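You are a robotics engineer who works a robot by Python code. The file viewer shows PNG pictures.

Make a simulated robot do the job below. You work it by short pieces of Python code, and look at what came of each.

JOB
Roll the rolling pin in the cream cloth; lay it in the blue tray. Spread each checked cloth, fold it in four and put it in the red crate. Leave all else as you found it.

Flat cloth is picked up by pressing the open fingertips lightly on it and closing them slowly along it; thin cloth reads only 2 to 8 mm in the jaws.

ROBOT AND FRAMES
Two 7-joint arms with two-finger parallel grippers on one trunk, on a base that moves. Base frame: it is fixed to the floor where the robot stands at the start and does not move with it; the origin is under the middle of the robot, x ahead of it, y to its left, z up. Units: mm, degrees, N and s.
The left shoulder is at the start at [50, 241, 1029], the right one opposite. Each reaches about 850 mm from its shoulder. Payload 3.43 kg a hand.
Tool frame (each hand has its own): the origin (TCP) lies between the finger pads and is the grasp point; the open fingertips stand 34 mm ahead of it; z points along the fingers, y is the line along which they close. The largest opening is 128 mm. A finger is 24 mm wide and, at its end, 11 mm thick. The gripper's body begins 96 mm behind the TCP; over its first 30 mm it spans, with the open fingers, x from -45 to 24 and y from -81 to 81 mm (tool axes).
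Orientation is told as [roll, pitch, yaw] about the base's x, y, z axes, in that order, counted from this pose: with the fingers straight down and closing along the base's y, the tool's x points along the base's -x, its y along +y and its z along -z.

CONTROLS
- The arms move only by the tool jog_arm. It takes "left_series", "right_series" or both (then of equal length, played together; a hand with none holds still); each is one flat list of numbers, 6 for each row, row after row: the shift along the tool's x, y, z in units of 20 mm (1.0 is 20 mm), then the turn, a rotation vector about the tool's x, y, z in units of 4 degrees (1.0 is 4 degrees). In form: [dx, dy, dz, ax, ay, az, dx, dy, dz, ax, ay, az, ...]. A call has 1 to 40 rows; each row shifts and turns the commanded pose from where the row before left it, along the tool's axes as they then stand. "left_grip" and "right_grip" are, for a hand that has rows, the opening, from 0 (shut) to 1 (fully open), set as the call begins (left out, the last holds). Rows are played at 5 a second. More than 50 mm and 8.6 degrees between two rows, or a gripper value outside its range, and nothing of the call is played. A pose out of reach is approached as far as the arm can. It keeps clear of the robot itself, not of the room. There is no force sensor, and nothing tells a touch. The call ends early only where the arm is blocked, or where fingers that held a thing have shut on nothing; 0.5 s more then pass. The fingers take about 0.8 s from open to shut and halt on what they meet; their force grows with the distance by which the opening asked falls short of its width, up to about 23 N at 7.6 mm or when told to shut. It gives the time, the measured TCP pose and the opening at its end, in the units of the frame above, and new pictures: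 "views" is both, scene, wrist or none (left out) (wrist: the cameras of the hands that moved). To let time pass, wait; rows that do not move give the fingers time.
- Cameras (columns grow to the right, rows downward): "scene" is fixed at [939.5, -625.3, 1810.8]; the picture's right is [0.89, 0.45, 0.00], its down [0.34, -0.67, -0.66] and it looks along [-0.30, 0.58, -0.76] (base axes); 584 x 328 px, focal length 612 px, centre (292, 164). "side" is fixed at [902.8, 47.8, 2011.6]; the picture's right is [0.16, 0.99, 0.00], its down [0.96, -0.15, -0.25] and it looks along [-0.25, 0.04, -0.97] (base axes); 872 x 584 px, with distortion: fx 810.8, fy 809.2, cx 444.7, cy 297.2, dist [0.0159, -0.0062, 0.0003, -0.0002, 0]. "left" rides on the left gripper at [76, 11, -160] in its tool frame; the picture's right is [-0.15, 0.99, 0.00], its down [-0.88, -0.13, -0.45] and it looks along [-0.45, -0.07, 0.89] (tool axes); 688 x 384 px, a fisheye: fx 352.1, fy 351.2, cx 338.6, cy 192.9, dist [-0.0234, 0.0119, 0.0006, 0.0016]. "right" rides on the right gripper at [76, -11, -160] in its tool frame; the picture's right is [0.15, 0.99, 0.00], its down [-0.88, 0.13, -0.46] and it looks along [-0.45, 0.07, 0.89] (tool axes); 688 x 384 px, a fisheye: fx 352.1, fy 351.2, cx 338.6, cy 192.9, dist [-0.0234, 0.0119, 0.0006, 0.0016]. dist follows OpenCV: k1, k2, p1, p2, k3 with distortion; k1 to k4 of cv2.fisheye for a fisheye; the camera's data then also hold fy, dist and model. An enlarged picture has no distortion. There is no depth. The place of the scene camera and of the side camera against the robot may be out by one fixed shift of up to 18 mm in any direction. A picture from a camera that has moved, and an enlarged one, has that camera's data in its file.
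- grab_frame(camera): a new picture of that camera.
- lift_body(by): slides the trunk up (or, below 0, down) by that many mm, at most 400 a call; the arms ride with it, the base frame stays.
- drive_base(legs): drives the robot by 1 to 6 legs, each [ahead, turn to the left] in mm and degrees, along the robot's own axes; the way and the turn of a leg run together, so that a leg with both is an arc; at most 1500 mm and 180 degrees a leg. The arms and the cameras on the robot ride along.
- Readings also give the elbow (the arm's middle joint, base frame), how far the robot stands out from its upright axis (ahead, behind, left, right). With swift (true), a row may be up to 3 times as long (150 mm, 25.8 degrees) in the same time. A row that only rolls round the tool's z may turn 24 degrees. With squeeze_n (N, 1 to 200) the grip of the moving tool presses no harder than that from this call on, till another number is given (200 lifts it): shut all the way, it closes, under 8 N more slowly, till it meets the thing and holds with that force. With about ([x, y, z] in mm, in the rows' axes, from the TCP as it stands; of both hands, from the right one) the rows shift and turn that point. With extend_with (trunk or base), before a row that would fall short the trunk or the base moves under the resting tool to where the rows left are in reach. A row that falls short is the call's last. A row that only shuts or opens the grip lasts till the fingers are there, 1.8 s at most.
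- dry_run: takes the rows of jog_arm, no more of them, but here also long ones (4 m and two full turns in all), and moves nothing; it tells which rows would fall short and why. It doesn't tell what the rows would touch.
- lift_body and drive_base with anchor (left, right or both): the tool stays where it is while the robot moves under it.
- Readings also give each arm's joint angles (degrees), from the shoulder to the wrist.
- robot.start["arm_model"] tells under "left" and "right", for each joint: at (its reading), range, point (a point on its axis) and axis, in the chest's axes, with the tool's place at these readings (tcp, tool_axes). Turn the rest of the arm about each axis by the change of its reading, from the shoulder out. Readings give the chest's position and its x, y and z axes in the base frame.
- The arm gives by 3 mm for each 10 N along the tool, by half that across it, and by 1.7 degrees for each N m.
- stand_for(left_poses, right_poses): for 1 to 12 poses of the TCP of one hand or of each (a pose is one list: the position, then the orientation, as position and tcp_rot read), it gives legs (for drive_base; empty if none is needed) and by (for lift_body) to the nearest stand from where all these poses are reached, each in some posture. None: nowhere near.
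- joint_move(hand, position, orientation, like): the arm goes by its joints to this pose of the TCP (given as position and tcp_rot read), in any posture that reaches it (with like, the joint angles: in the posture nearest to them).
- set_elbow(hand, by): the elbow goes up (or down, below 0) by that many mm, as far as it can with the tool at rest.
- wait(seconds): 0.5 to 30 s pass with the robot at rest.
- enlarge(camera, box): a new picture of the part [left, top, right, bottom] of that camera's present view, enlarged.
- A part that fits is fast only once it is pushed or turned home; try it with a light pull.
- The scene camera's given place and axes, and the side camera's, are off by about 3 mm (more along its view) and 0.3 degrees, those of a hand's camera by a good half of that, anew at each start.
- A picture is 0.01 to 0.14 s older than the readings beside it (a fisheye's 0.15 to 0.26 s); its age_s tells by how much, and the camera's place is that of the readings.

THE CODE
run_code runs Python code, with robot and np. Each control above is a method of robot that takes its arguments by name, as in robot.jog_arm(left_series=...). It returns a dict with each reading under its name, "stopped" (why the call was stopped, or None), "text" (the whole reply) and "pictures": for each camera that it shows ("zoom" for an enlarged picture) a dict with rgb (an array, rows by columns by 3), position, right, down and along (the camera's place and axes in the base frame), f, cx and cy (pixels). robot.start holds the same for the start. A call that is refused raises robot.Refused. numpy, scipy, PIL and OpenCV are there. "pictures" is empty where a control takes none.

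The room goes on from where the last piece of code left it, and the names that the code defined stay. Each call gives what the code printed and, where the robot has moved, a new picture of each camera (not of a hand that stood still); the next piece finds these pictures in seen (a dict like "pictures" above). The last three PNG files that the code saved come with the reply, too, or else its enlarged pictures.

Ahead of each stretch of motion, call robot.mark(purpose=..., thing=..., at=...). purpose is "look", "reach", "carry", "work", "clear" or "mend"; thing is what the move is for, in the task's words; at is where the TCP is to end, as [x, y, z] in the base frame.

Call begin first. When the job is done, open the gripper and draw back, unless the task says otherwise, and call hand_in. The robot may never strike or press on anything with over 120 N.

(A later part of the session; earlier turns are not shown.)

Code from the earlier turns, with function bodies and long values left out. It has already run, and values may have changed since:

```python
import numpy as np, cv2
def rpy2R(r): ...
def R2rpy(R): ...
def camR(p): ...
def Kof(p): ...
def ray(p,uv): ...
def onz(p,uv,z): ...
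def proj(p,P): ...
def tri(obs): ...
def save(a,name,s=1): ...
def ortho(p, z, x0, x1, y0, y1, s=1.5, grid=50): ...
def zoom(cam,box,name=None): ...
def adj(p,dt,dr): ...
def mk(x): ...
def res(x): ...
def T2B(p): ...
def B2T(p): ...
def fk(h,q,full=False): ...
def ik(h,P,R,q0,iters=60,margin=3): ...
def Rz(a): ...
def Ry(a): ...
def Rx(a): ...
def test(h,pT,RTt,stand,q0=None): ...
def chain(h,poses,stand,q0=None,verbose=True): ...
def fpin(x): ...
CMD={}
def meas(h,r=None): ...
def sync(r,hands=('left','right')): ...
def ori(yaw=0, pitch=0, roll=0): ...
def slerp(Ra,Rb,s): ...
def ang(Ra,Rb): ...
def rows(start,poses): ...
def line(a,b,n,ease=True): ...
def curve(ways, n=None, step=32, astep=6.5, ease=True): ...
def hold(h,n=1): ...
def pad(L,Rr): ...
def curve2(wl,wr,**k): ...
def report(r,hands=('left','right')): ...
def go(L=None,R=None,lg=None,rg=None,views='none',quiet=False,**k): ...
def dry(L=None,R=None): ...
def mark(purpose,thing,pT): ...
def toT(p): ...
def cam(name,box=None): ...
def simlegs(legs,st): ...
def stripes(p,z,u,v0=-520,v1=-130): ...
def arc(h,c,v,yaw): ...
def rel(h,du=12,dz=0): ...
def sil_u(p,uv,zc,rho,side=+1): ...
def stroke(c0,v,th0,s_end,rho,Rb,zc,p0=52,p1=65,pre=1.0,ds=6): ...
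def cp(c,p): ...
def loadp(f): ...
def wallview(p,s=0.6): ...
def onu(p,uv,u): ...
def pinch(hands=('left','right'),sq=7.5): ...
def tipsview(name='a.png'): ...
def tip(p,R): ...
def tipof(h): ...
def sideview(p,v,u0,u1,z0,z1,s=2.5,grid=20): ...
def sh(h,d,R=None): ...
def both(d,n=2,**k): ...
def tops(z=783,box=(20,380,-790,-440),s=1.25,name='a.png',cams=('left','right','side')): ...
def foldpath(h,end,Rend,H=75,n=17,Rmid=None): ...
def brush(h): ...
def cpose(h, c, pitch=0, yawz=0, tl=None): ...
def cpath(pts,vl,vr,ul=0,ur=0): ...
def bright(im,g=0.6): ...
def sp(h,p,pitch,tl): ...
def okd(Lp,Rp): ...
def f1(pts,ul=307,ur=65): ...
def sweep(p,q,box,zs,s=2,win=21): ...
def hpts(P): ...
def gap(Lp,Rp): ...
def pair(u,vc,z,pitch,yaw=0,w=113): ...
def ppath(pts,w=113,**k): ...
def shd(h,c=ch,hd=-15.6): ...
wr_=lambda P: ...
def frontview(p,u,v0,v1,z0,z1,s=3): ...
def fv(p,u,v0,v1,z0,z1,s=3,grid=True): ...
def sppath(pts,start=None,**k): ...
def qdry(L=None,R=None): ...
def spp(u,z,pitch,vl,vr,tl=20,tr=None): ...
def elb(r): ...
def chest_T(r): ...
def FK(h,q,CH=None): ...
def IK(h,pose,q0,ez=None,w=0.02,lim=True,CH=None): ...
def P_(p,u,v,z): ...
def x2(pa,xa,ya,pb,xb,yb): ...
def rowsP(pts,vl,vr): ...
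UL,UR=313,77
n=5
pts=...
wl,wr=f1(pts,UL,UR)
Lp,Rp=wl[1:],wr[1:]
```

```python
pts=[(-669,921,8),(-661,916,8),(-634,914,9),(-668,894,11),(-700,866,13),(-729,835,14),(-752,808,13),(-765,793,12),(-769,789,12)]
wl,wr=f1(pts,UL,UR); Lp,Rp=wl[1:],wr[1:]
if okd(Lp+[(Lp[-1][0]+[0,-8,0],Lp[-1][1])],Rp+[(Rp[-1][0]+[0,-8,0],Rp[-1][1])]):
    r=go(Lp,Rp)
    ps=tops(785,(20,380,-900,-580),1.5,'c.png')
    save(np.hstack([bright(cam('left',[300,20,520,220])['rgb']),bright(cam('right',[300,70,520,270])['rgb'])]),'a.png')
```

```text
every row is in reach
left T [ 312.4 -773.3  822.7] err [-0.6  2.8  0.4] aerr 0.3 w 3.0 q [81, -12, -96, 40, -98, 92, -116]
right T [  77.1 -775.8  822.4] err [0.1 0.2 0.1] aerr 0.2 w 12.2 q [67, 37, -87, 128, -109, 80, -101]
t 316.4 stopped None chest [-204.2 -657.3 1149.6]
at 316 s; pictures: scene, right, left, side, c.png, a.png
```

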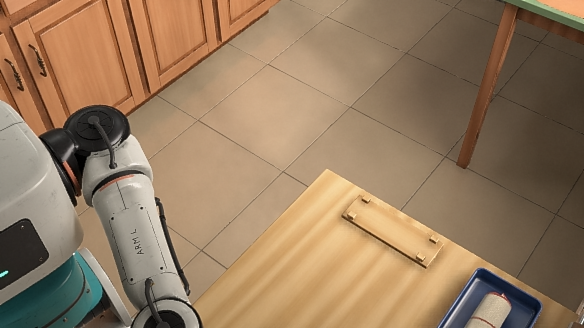

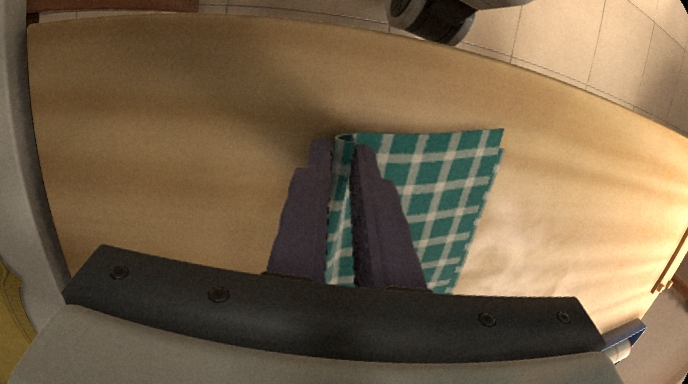

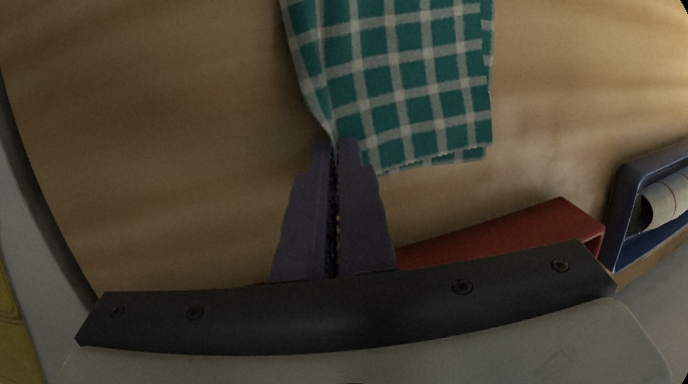

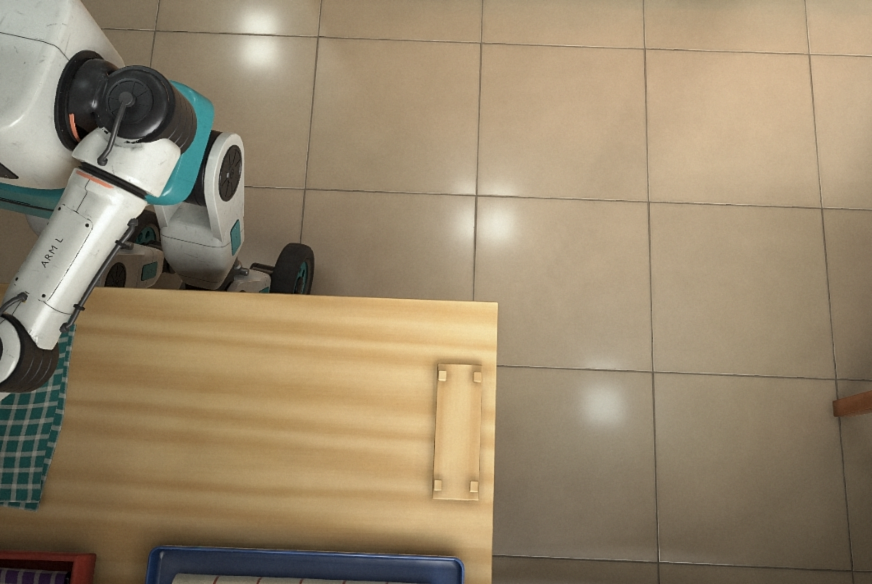

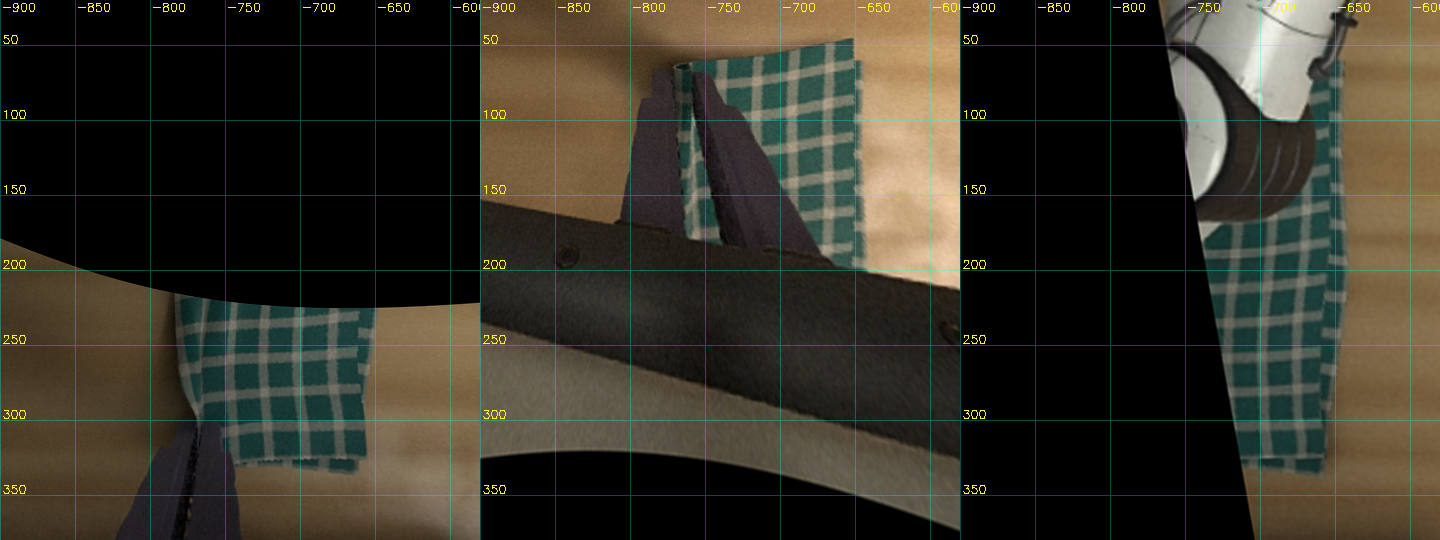

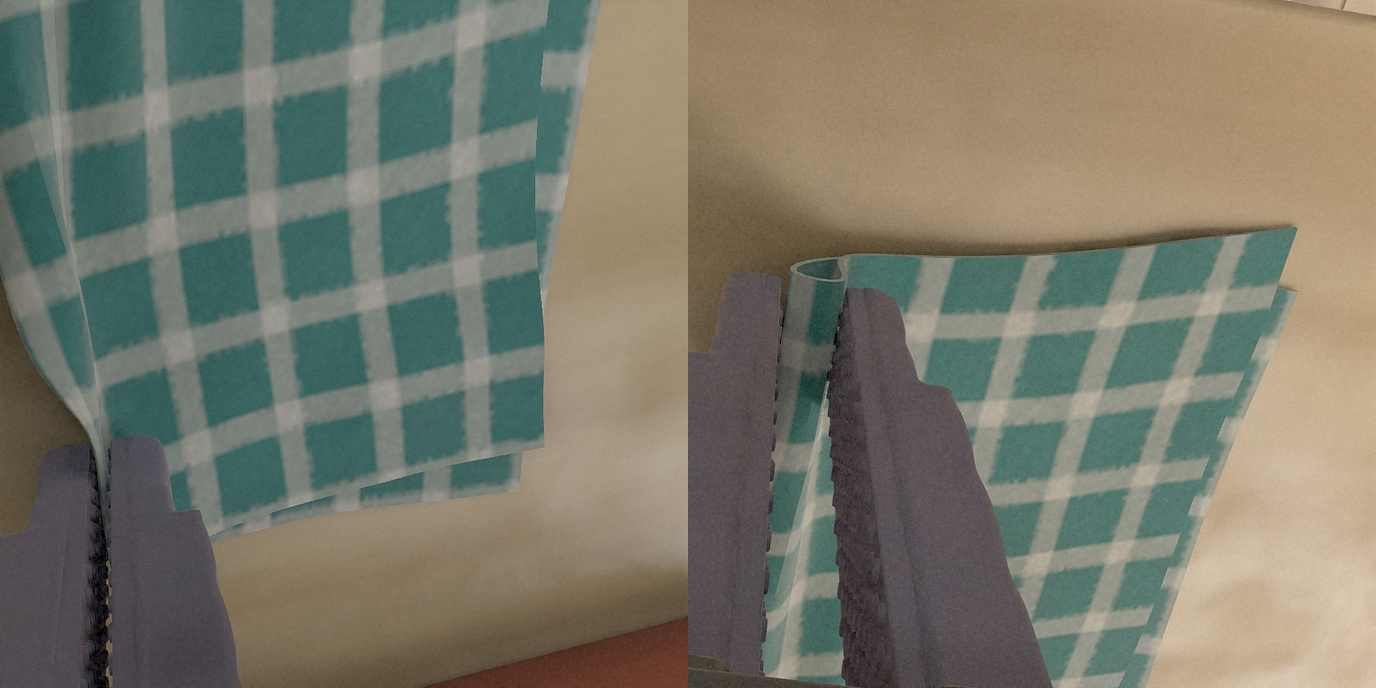

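```python
mark('clear','teal checked cloth',CMD['left'][0]+[0,-7,50])
r=go(line(CMD['left'],sh('left',(0,-7,0)),3,ease=False),line(CMD['right'],sh('right',(0,-7,0)),3,ease=False),lg=24,rg=28,squeeze_n=200,quiet=True)
a=tip((311,-774,845),ori(8,0,4)); b=tip((77,-778,845),ori(-8,0,8))
r=go(line(CMD['left'],a,4),line(CMD['right'],b,4))
ps=tops(785,(20,380,-860,-600),2,'c.png')
```

```text
left T [ 310.5 -774.2  880. ] err [-0.5  2.2  1.1] aerr 0.4 w 24.0 q [86, -2, -90, 56, -95, 92, -103]
right T [  76.9 -783.1  879.3] err [-0.1 -0.4  0.6] aerr 0.1 w 28.1 q [74, 35, -82, 130, -100, 90, -89]
t 318.7 stopped None chest [-204.1 -657.5 1149.6]
at 319 s; pictures: scene, right, left, side, c.png
```

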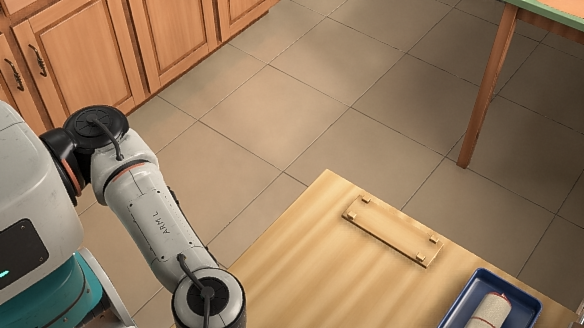

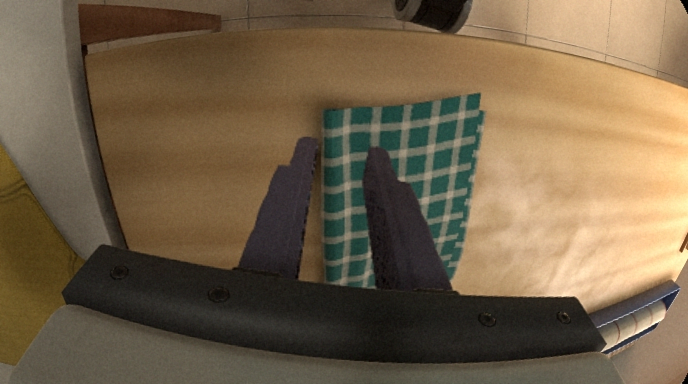

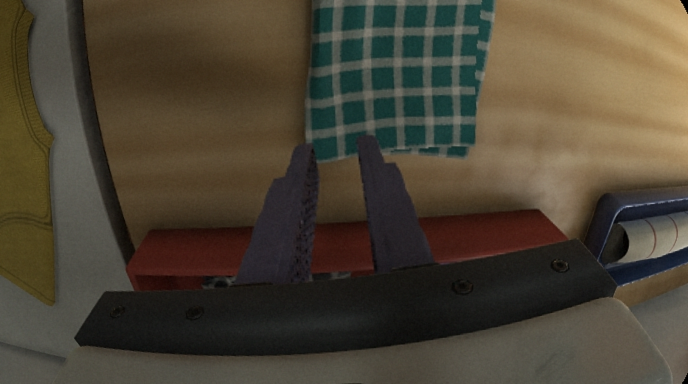

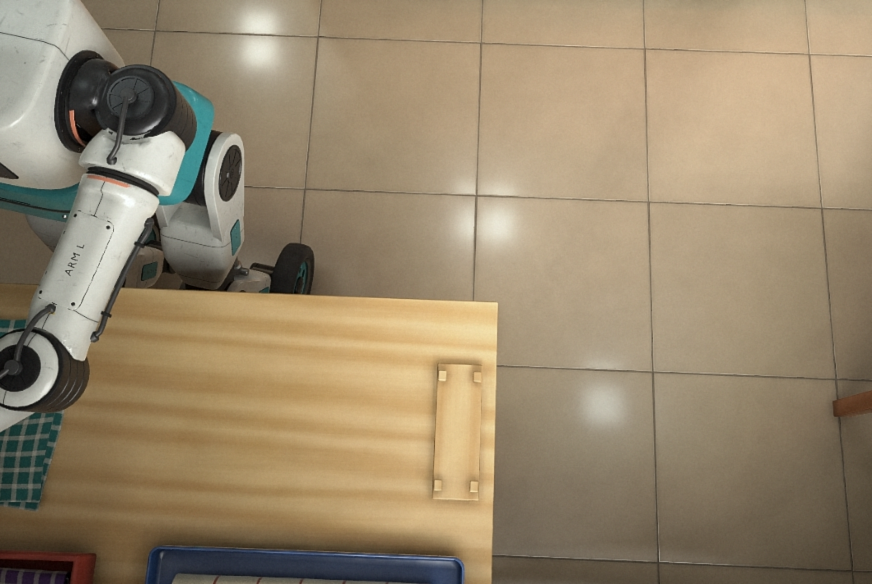

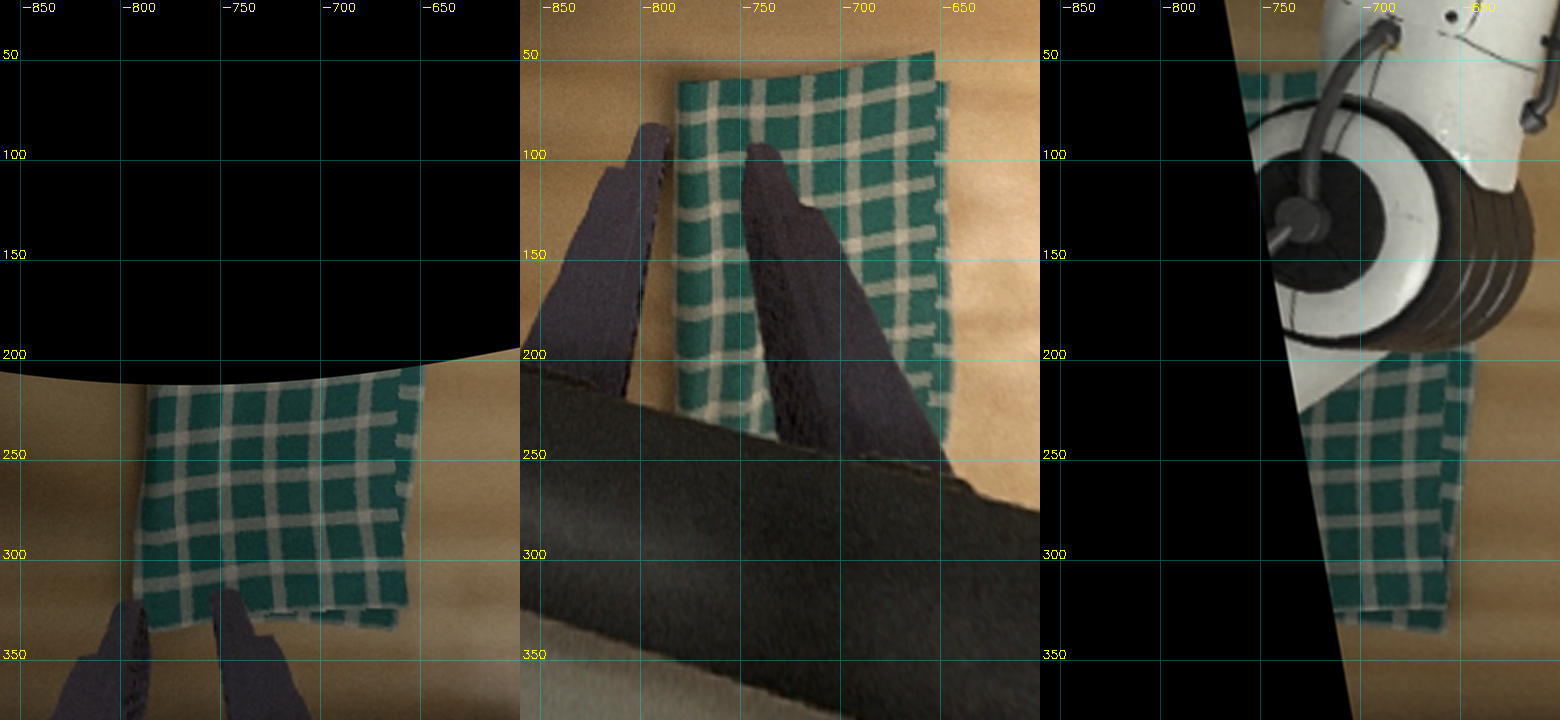

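```python
Le=cpose('left',(194,-668.5,802),yawz=3.5); Re=cpose('right',(201,-779,802),yawz=3.5)
Re=(Re[0]+[0,-1.5,0],Re[1])
Lm=tip((275,-668,858),slerp(CMD['left'][1],Le[1],0.5)); Rm=tip((115,-808,858),slerp(CMD['right'][1],Re[1],0.55))
Lm2=tip((210,-653,826),slerp(CMD['left'][1],Le[1],0.9)); Rm2=tip((186,-797,826),slerp(CMD['right'][1],Re[1],0.92))
Lp,Rp=curve2([CMD['left'],Lm,Lm2,Le],[CMD['right'],Rm,Rm2,Re],astep=6.2)
print(gap(Lp,Rp))
if okd(Lp,Rp):
    mark('reach','teal checked cloth: middle of the strip',Le[0]-[0,0,22])
    r=go(Lp,Rp,lg=60,rg=60)
    ps=tops(785,(20,380,-860,-600),2,'c.png')
    tipsview('a.png')
```

```text
[73, 61, 57, 58, 64, 73, 83, 81, 80, 80, 61, 55, 52, 38, 9]
every row is in reach
left T [ 192.9 -667.8  839.6] err [-1.2  1.6  1.6] aerr 0.5 w 59.9 q [70, 39, -84, 117, -107, 73, 1]
right T [ 201.  -779.7  839.2] err [ 0.  -0.1  1.2] aerr 0.2 w 60.2 q [67, 31, -77, 102, -98, 80, -38]
t 322.2 stopped None chest [-204.3 -657.6 1149.6]
at 322 s; pictures: scene, right, left, side, c.png, a.png
```

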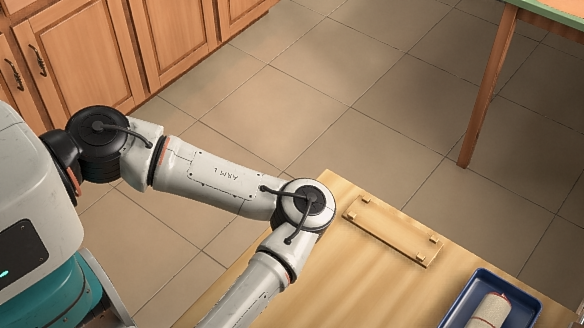

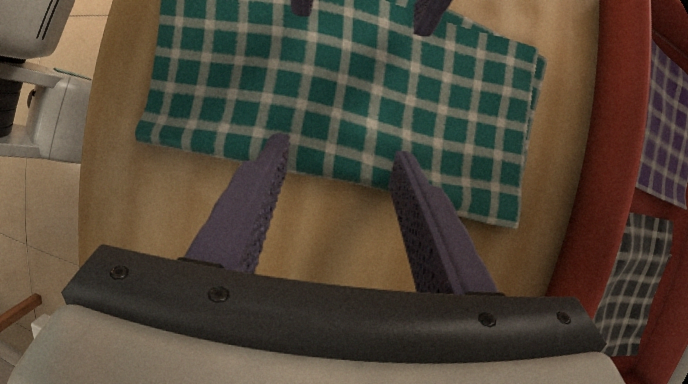

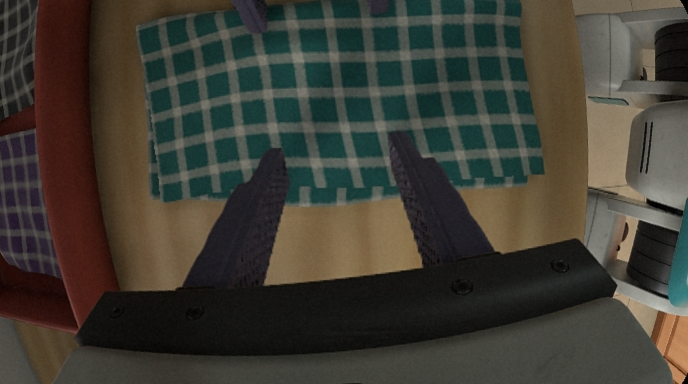

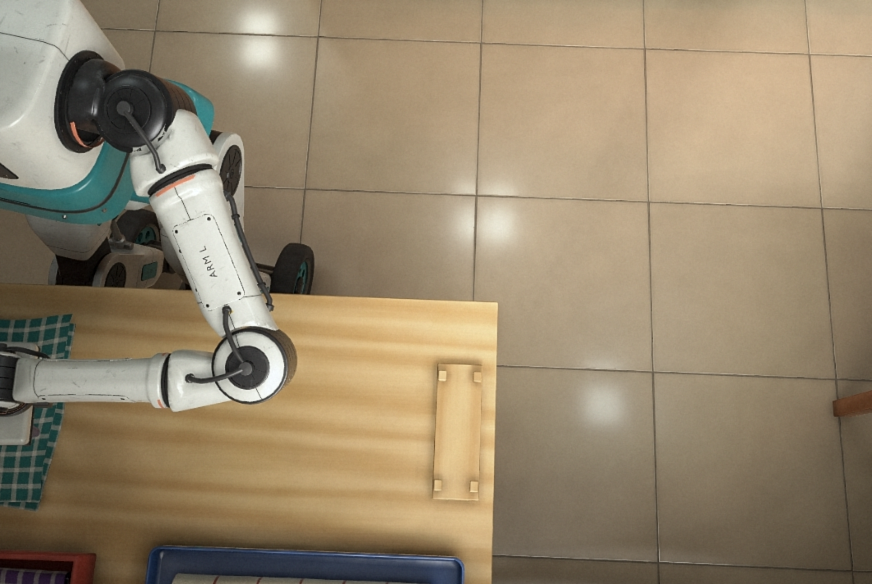

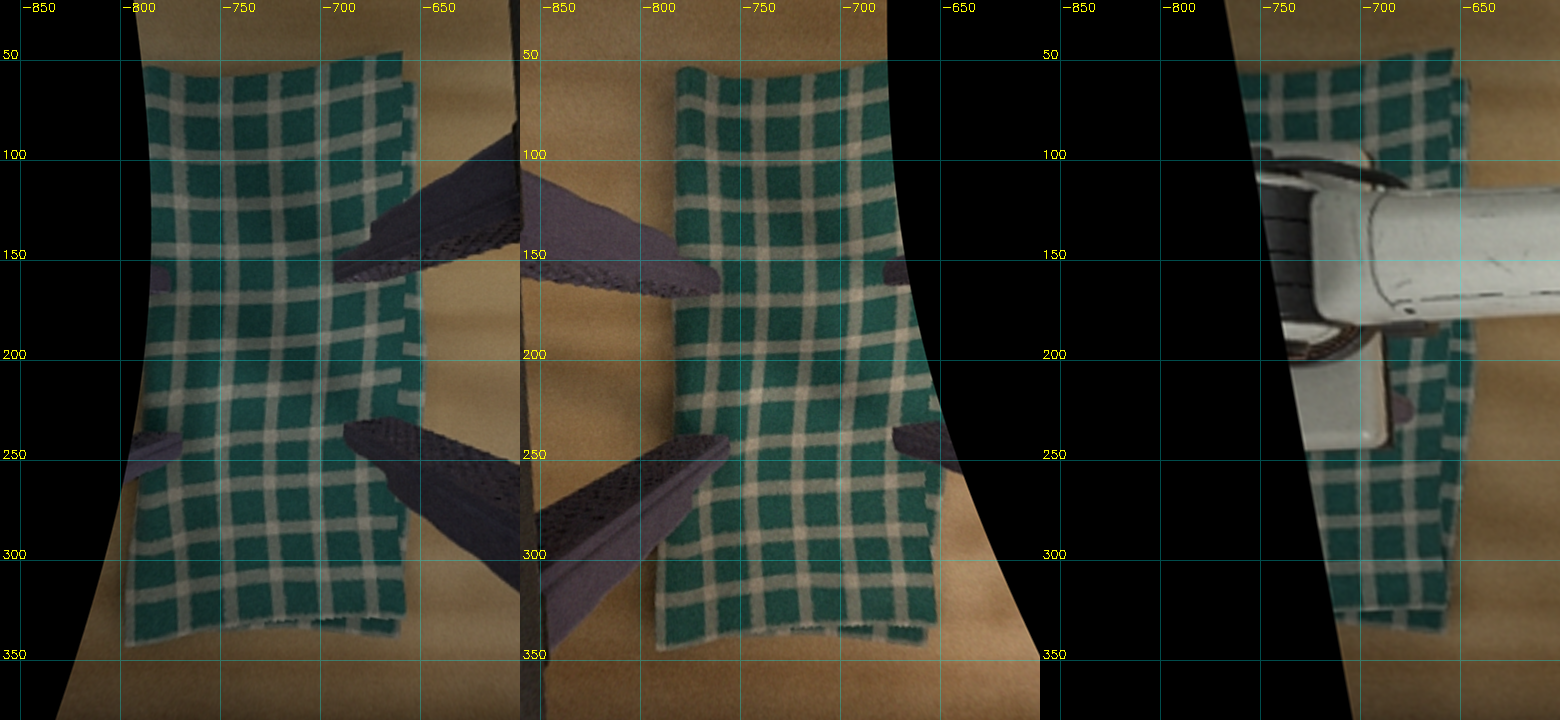

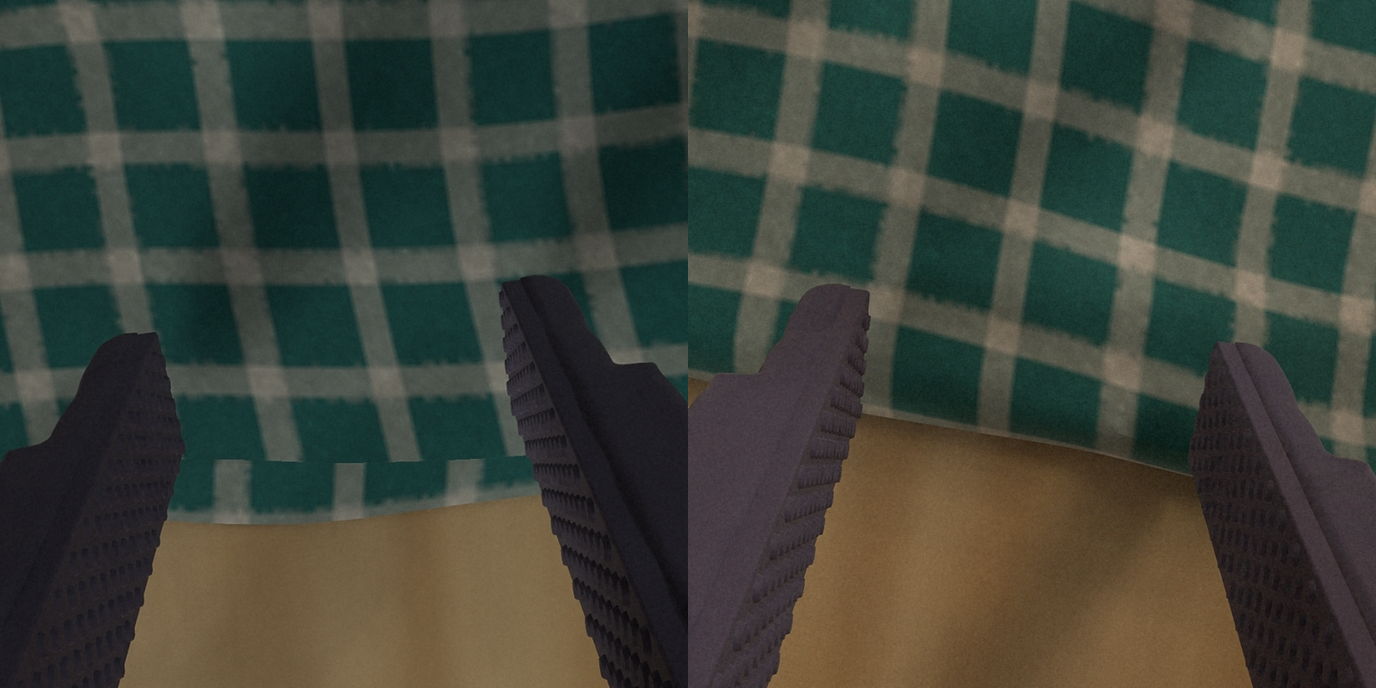

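```python
Le=cpose('left',(195,-666.5,780.2),yawz=3.5); Re=cpose('right',(201,-777.5,780.3),yawz=3.5)
r=go(line(CMD['left'],Le,3),line(CMD['right'],Re,3))
zs=[r['left_position'][2],r['right_position'][2]]
tipsview('b.png')
if all(817.2<z<819.5 for z in zs):
    r=go(hold('left'),hold('right'),lg=0,rg=0,squeeze_n=7.5)
    tipsview('a.png')
```

```text
left T [ 194.5 -664.9  818.7] err [-0.5  2.5  2.5] aerr 0.4 w 59.9 q [68, 39, -86, 116, -109, 71, 0]
right T [ 201.1 -776.9  817.9] err [ 0.2 -0.3  1.6] aerr 0.4 w 60.2 q [65, 31, -78, 100, -100, 78, -39]
t 323.3 stopped None chest [-204.5 -657.4 1149.7]
left T [ 194.9 -665.2  818.7] err [-0.1  2.2  2.5] aerr 0.2 w 11.9 q [68, 39, -86, 116, -109, 71, 0]
right T [ 200.8 -776.7  818.1] err [-0.2 -0.1  1.8] aerr 0.3 w 3.5 q [65, 31, -78, 100, -100, 78, -38]
t 328.2 stopped None chest [-204.4 -657.4 1149.6]
at 328 s; pictures: scene, right, left, side, b.png, a.png
```

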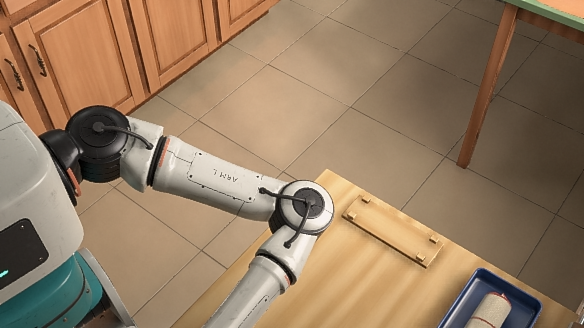

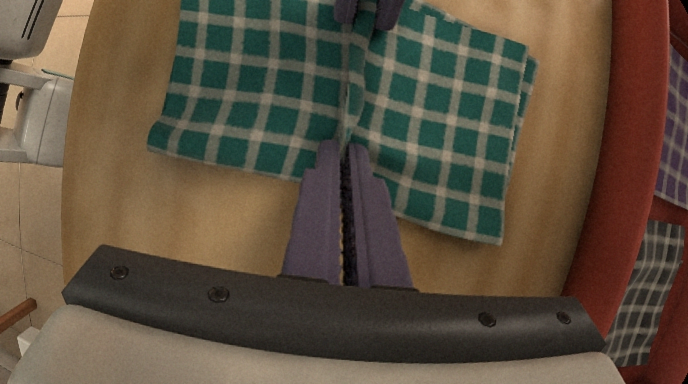

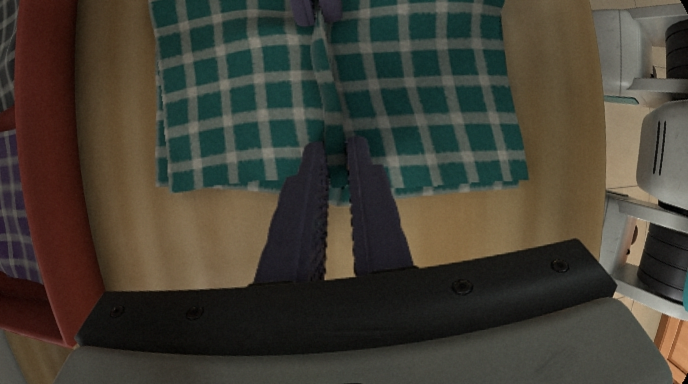

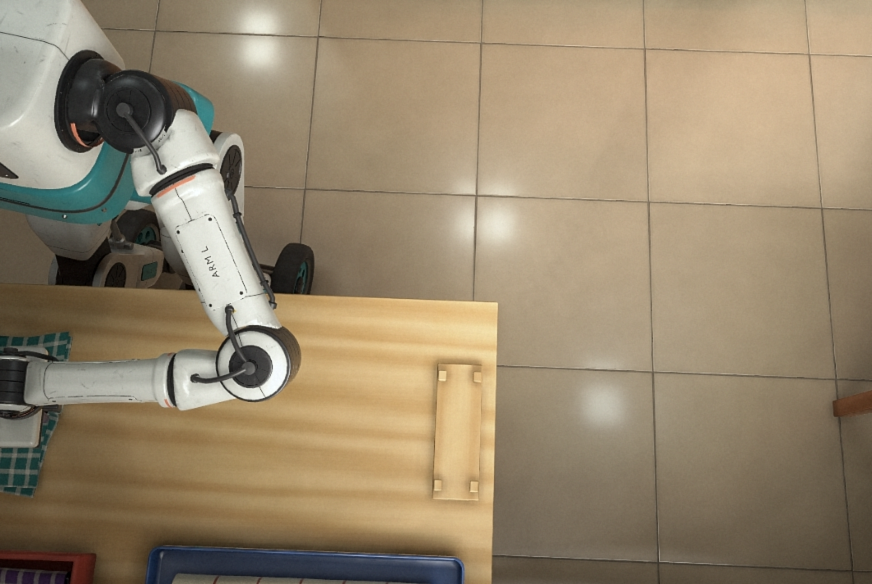

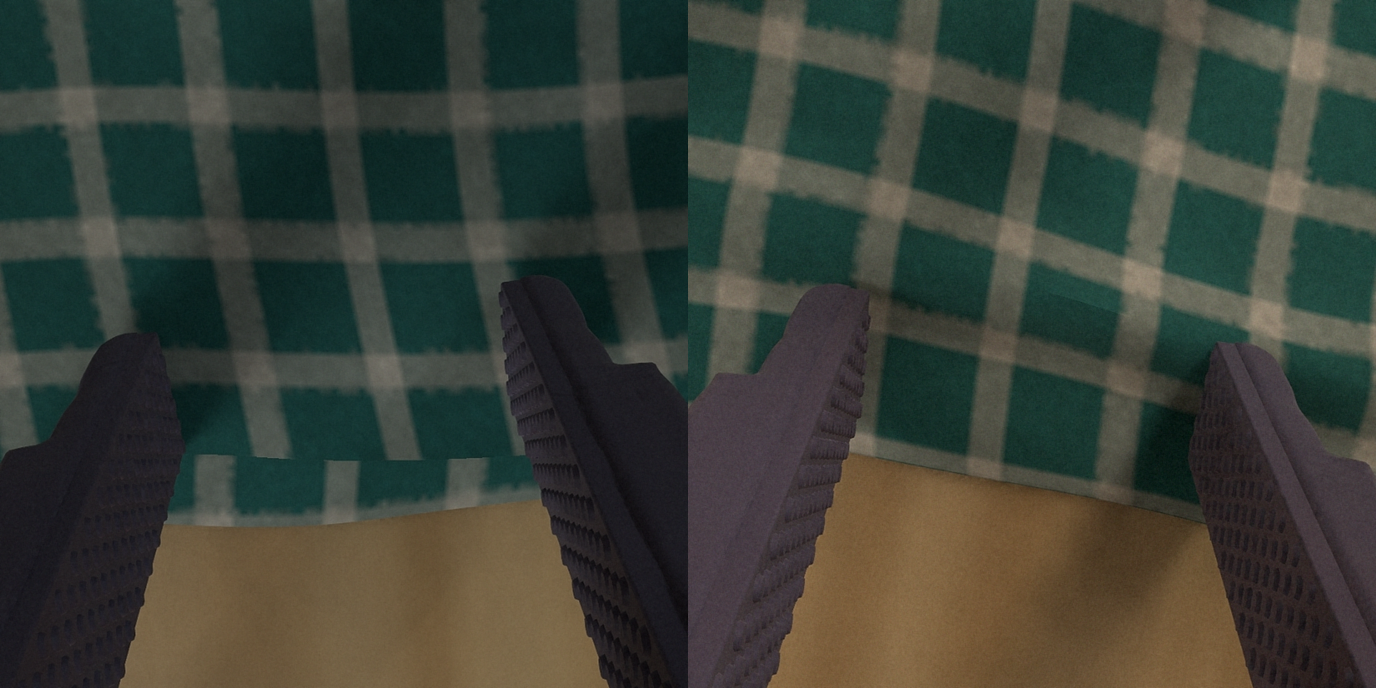

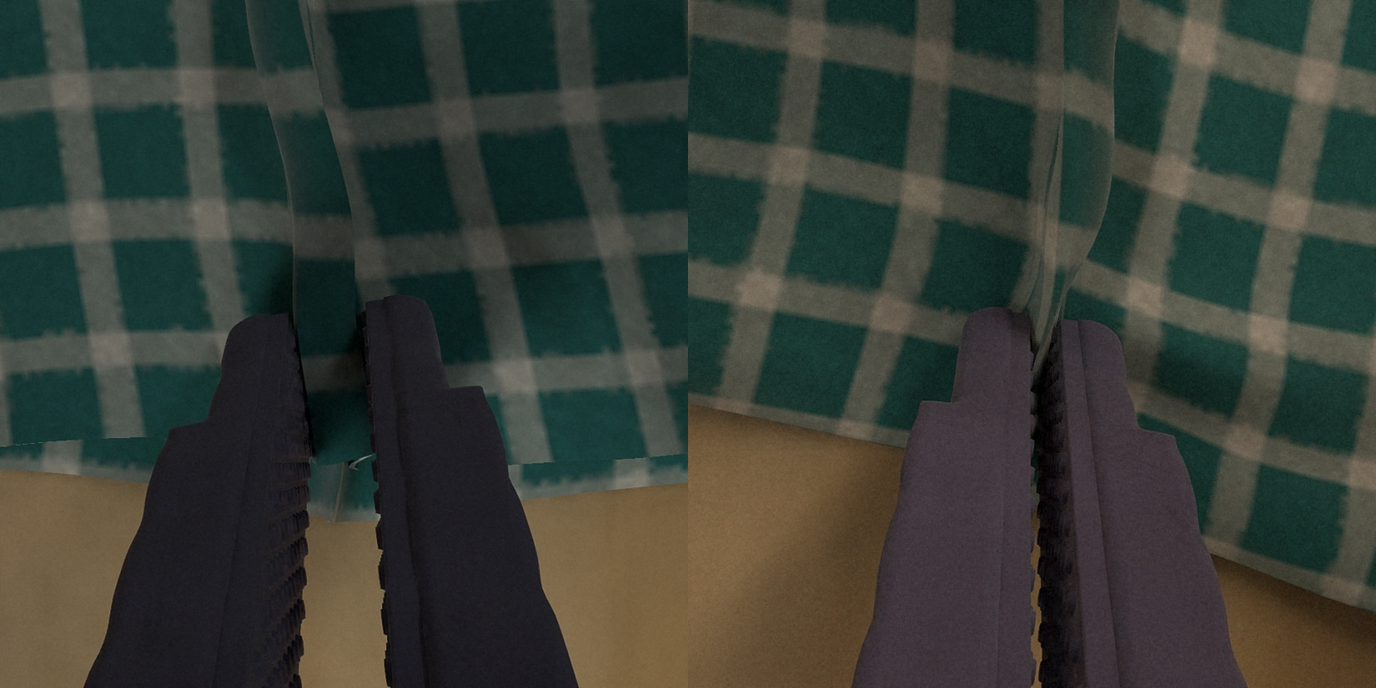

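```python
def ppath(pts,w=113,**k):
    P=[pair(*p,w=w) for p in pts]
    return curve2([CMD['left']]+[p[0] for p in P],[CMD['right']]+[p[1] for p in P],**k)
WW=111.5
Lp,Rp=ppath([(198,-722,805,0,3.5),(199,-724,848,0,3),(214,-738,908,4,1.5),(262,-765,958,11,0)],w=WW,step=19)
if okd(Lp,Rp):
    mark('work','teal checked cloth: second fold',Lp[-1][0])
    r=go(Lp[:5],Rp[:5])
    if r['stopped'] is None and min(r['left_gripper_width'],r['right_gripper_width'])>1.5:
        r=go(Lp[5:],Rp[5:])
    save(np.hstack([bright(cam('left',[240,0,440,220])['rgb']),bright(cam('right',[240,0,440,220])['rgb'])]),'a.png')
```

```text
every row is in reach
left T [ 198.6 -671.   908.6] err [-0.4  1.6  2.1] aerr 0.4 w 11.9 q [77, 38, -79, 118, -99, 80, 2]
right T [ 203.3 -782.1  906.7] err [-0.5 -0.1  1. ] aerr 0.2 w 3.8 q [73, 32, -72, 105, -93, 86, -33]
t 329.9 stopped None chest [-204.1 -657.5 1149.5]
left T [ 255.5 -708.9  994.8] err [0.3 1.3 1.4] aerr 0.5 w 11.9 q [88, 30, -76, 108, -98, 85, -4]
right T [ 255.  -819.7  994.2] err [-0.2  0.1  0.8] aerr 0.3 w 3.8 q [81, 35, -67, 102, -92, 88, -37]
t 331.6 stopped None chest [-204.3 -657.4 1153.2]
at 332 s; pictures: scene, right, left, side, a.png
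```

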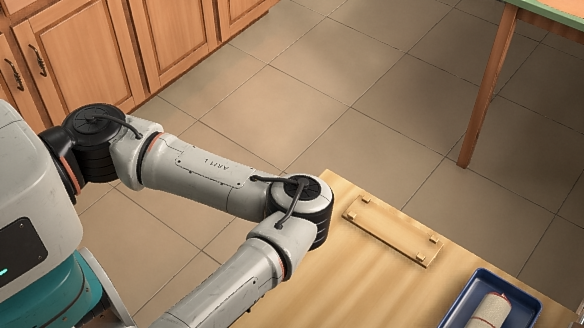

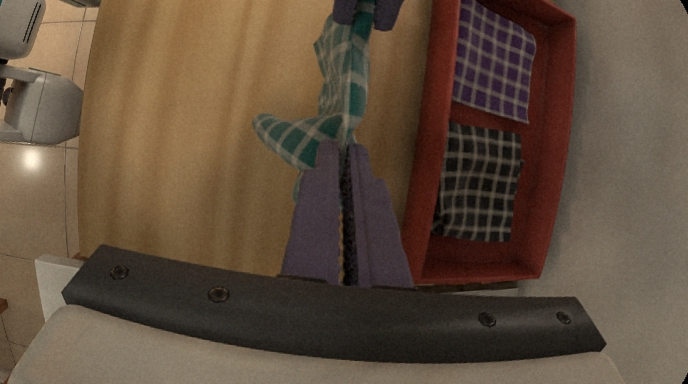

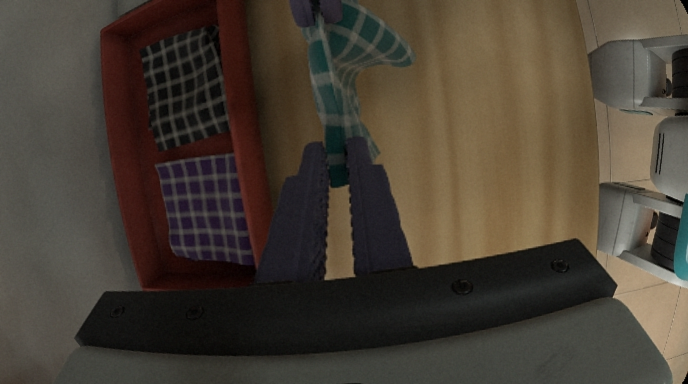

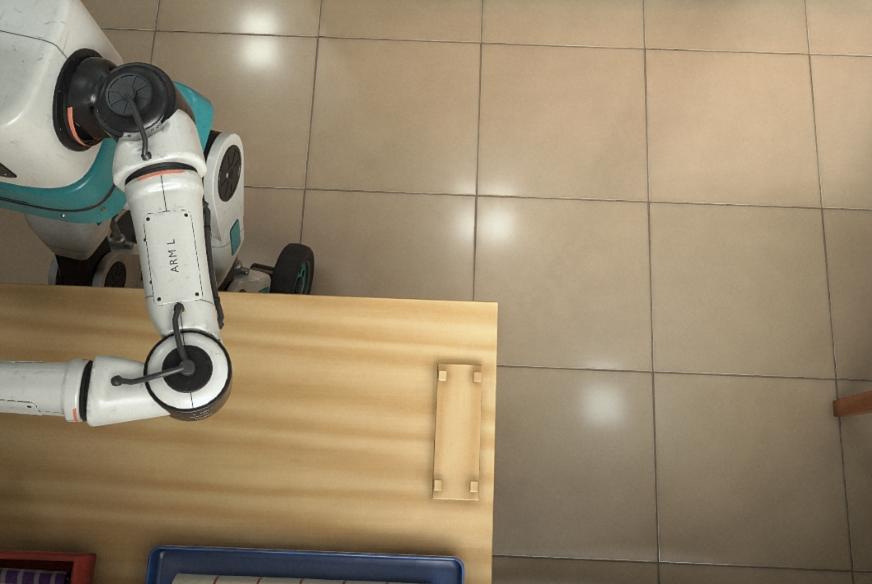

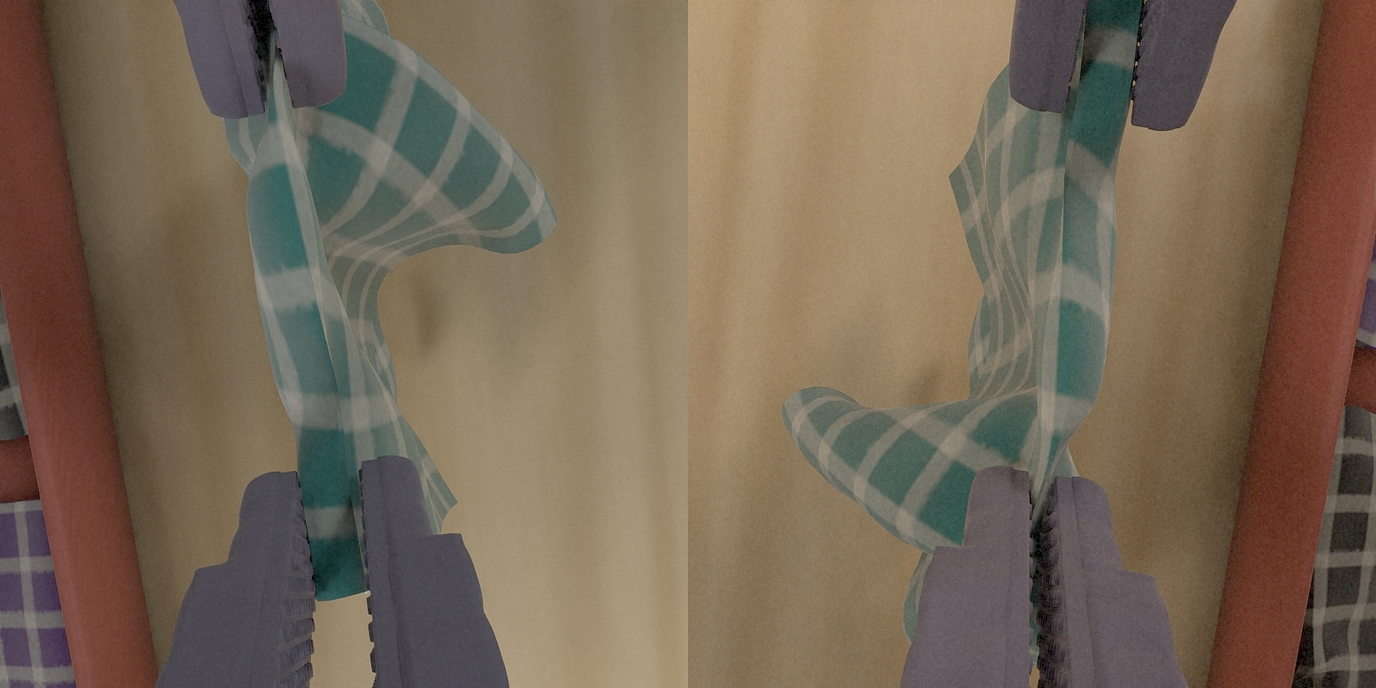

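```python
La=cam('left',[280,0,440,200]); Ra=cam('right',[230,0,400,220]); Sa=cam('side',[0,400,120,500])
save(bright(La['rgb']),'a.png',1.4); save(bright(Ra['rgb']),'b.png',1.4); save(bright(Sa['rgb']),'c.png')
```

```text
at 333 s; pictures: a.png, b.png, c.png
```

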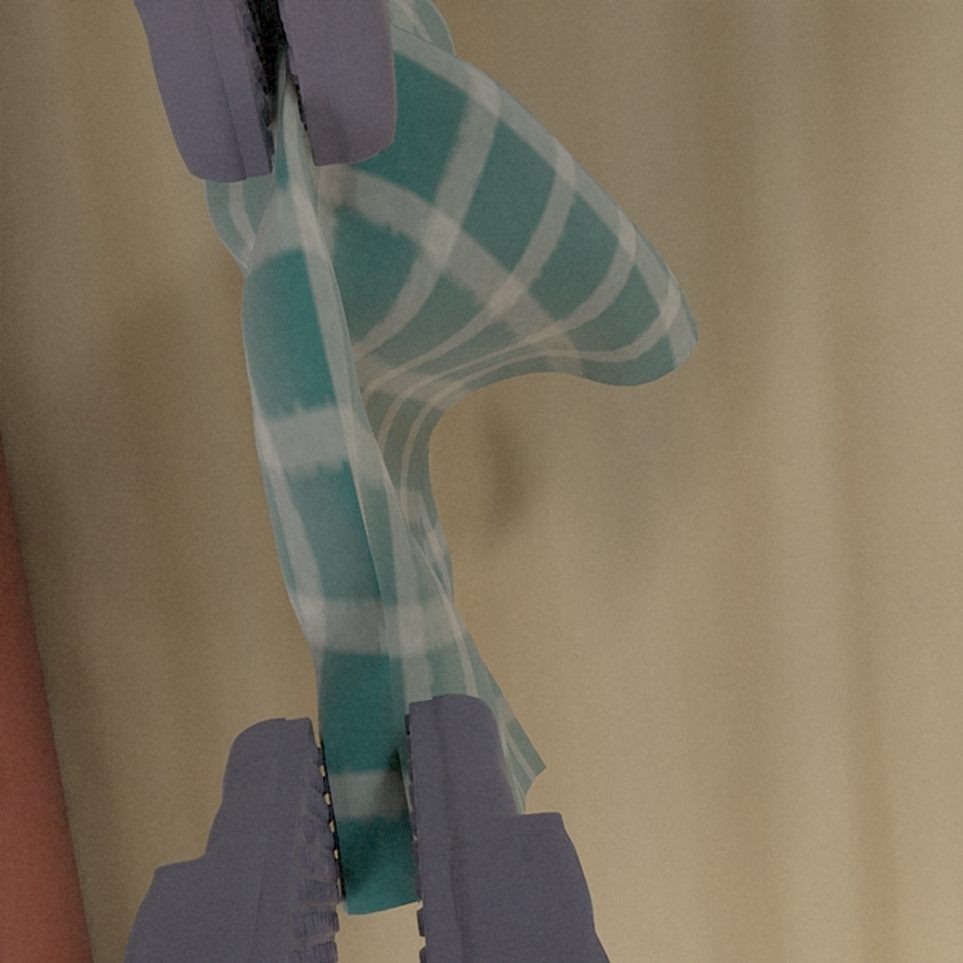

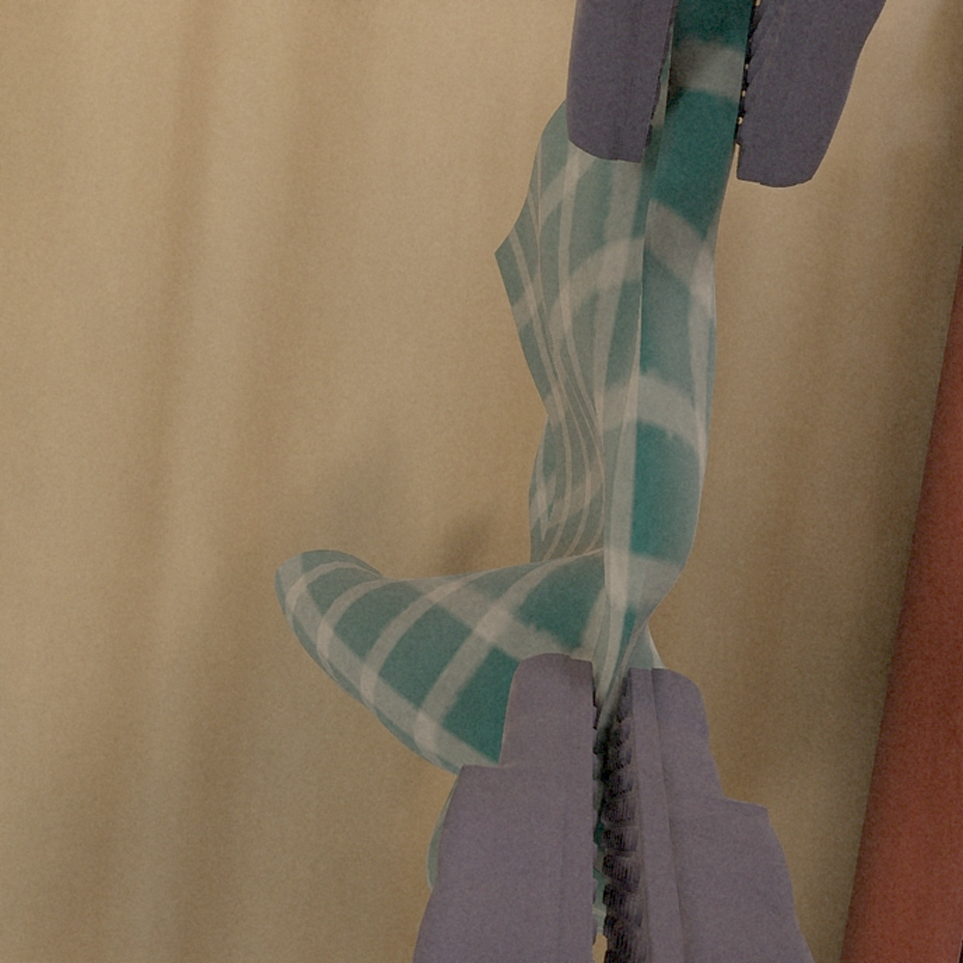

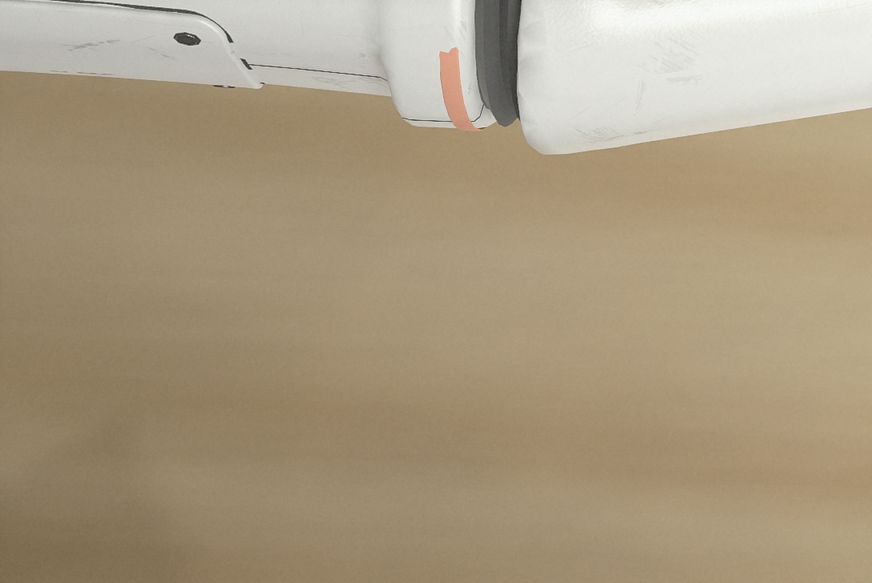

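```python
Lp,Rp=ppath([(250,-755,1030,10,0),(240,-742,1098,8,0)],w=WW,step=32)
keep=dict(CMD); CMD['left'],CMD['right']=Lp[-1],Rp[-1]
Le=tip((235,-690,1105),Rz(-20)@Ry(-12)@ori(245))
Re=tip((165,-860,995),Rz(-25)@ori(-90,0,80))
Lm=tip((238,-692,1103),slerp(CMD['left'][1],Le[1],0.35)); Rm=tip((205,-860,1075),slerp(CMD['right'][1],Re[1],0.5))
L2,R2=curve2([CMD['left'],Lm,Le],[CMD['right'],Rm,Re],astep=6.3)
CMD.update(keep)
print(len(Lp),len(L2),gap(L2,R2)); ok=okd(Lp+L2,Rp+R2); print(ok, Le[1].round(2))
```

```text
5 22 [21, 36, 48, 66, 87, 108, 123, 129, 133, 137, 140, 143, 148, 151, 156, 162, 169, 177, 185, 193, 200, 206]
every row is in reach
True [[ 0.7  0.7  0.2]
 [ 0.7 -0.7 -0.1]
 [ 0.1  0.2 -1. ]]
at 333 s; pictures: scene, side
```

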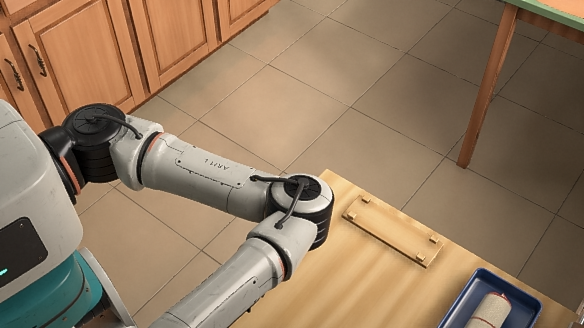

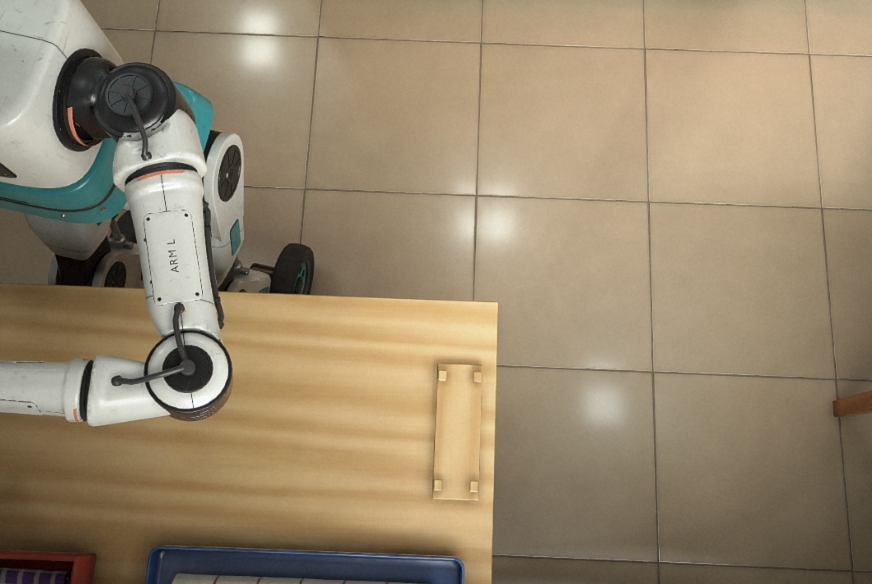

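```python
mark('mend','teal checked cloth: lower layer dropped',Lp[-1][0])
r=go(Lp,Rp)
save(np.hstack([bright(cam('left',[240,0,440,220])['rgb']),bright(cam('right',[240,0,440,220])['rgb'])]),'a.png')
```

```text
left T [ 235.2 -686.2 1135.4] err [0.2 0.9 1.7] aerr 0.2 w 11.9 q [102, 28, -65, 101, -80, 99, -4]
right T [ 234.7 -797.  1134.8] err [-0.3 -0.1  1.1] aerr 0.3 w 3.8 q [99, 27, -63, 92, -78, 101, -31]
t 334.3 stopped None chest [-204.1 -657.5 1149.1]
at 335 s; pictures: scene, right, left, side, a.png
```

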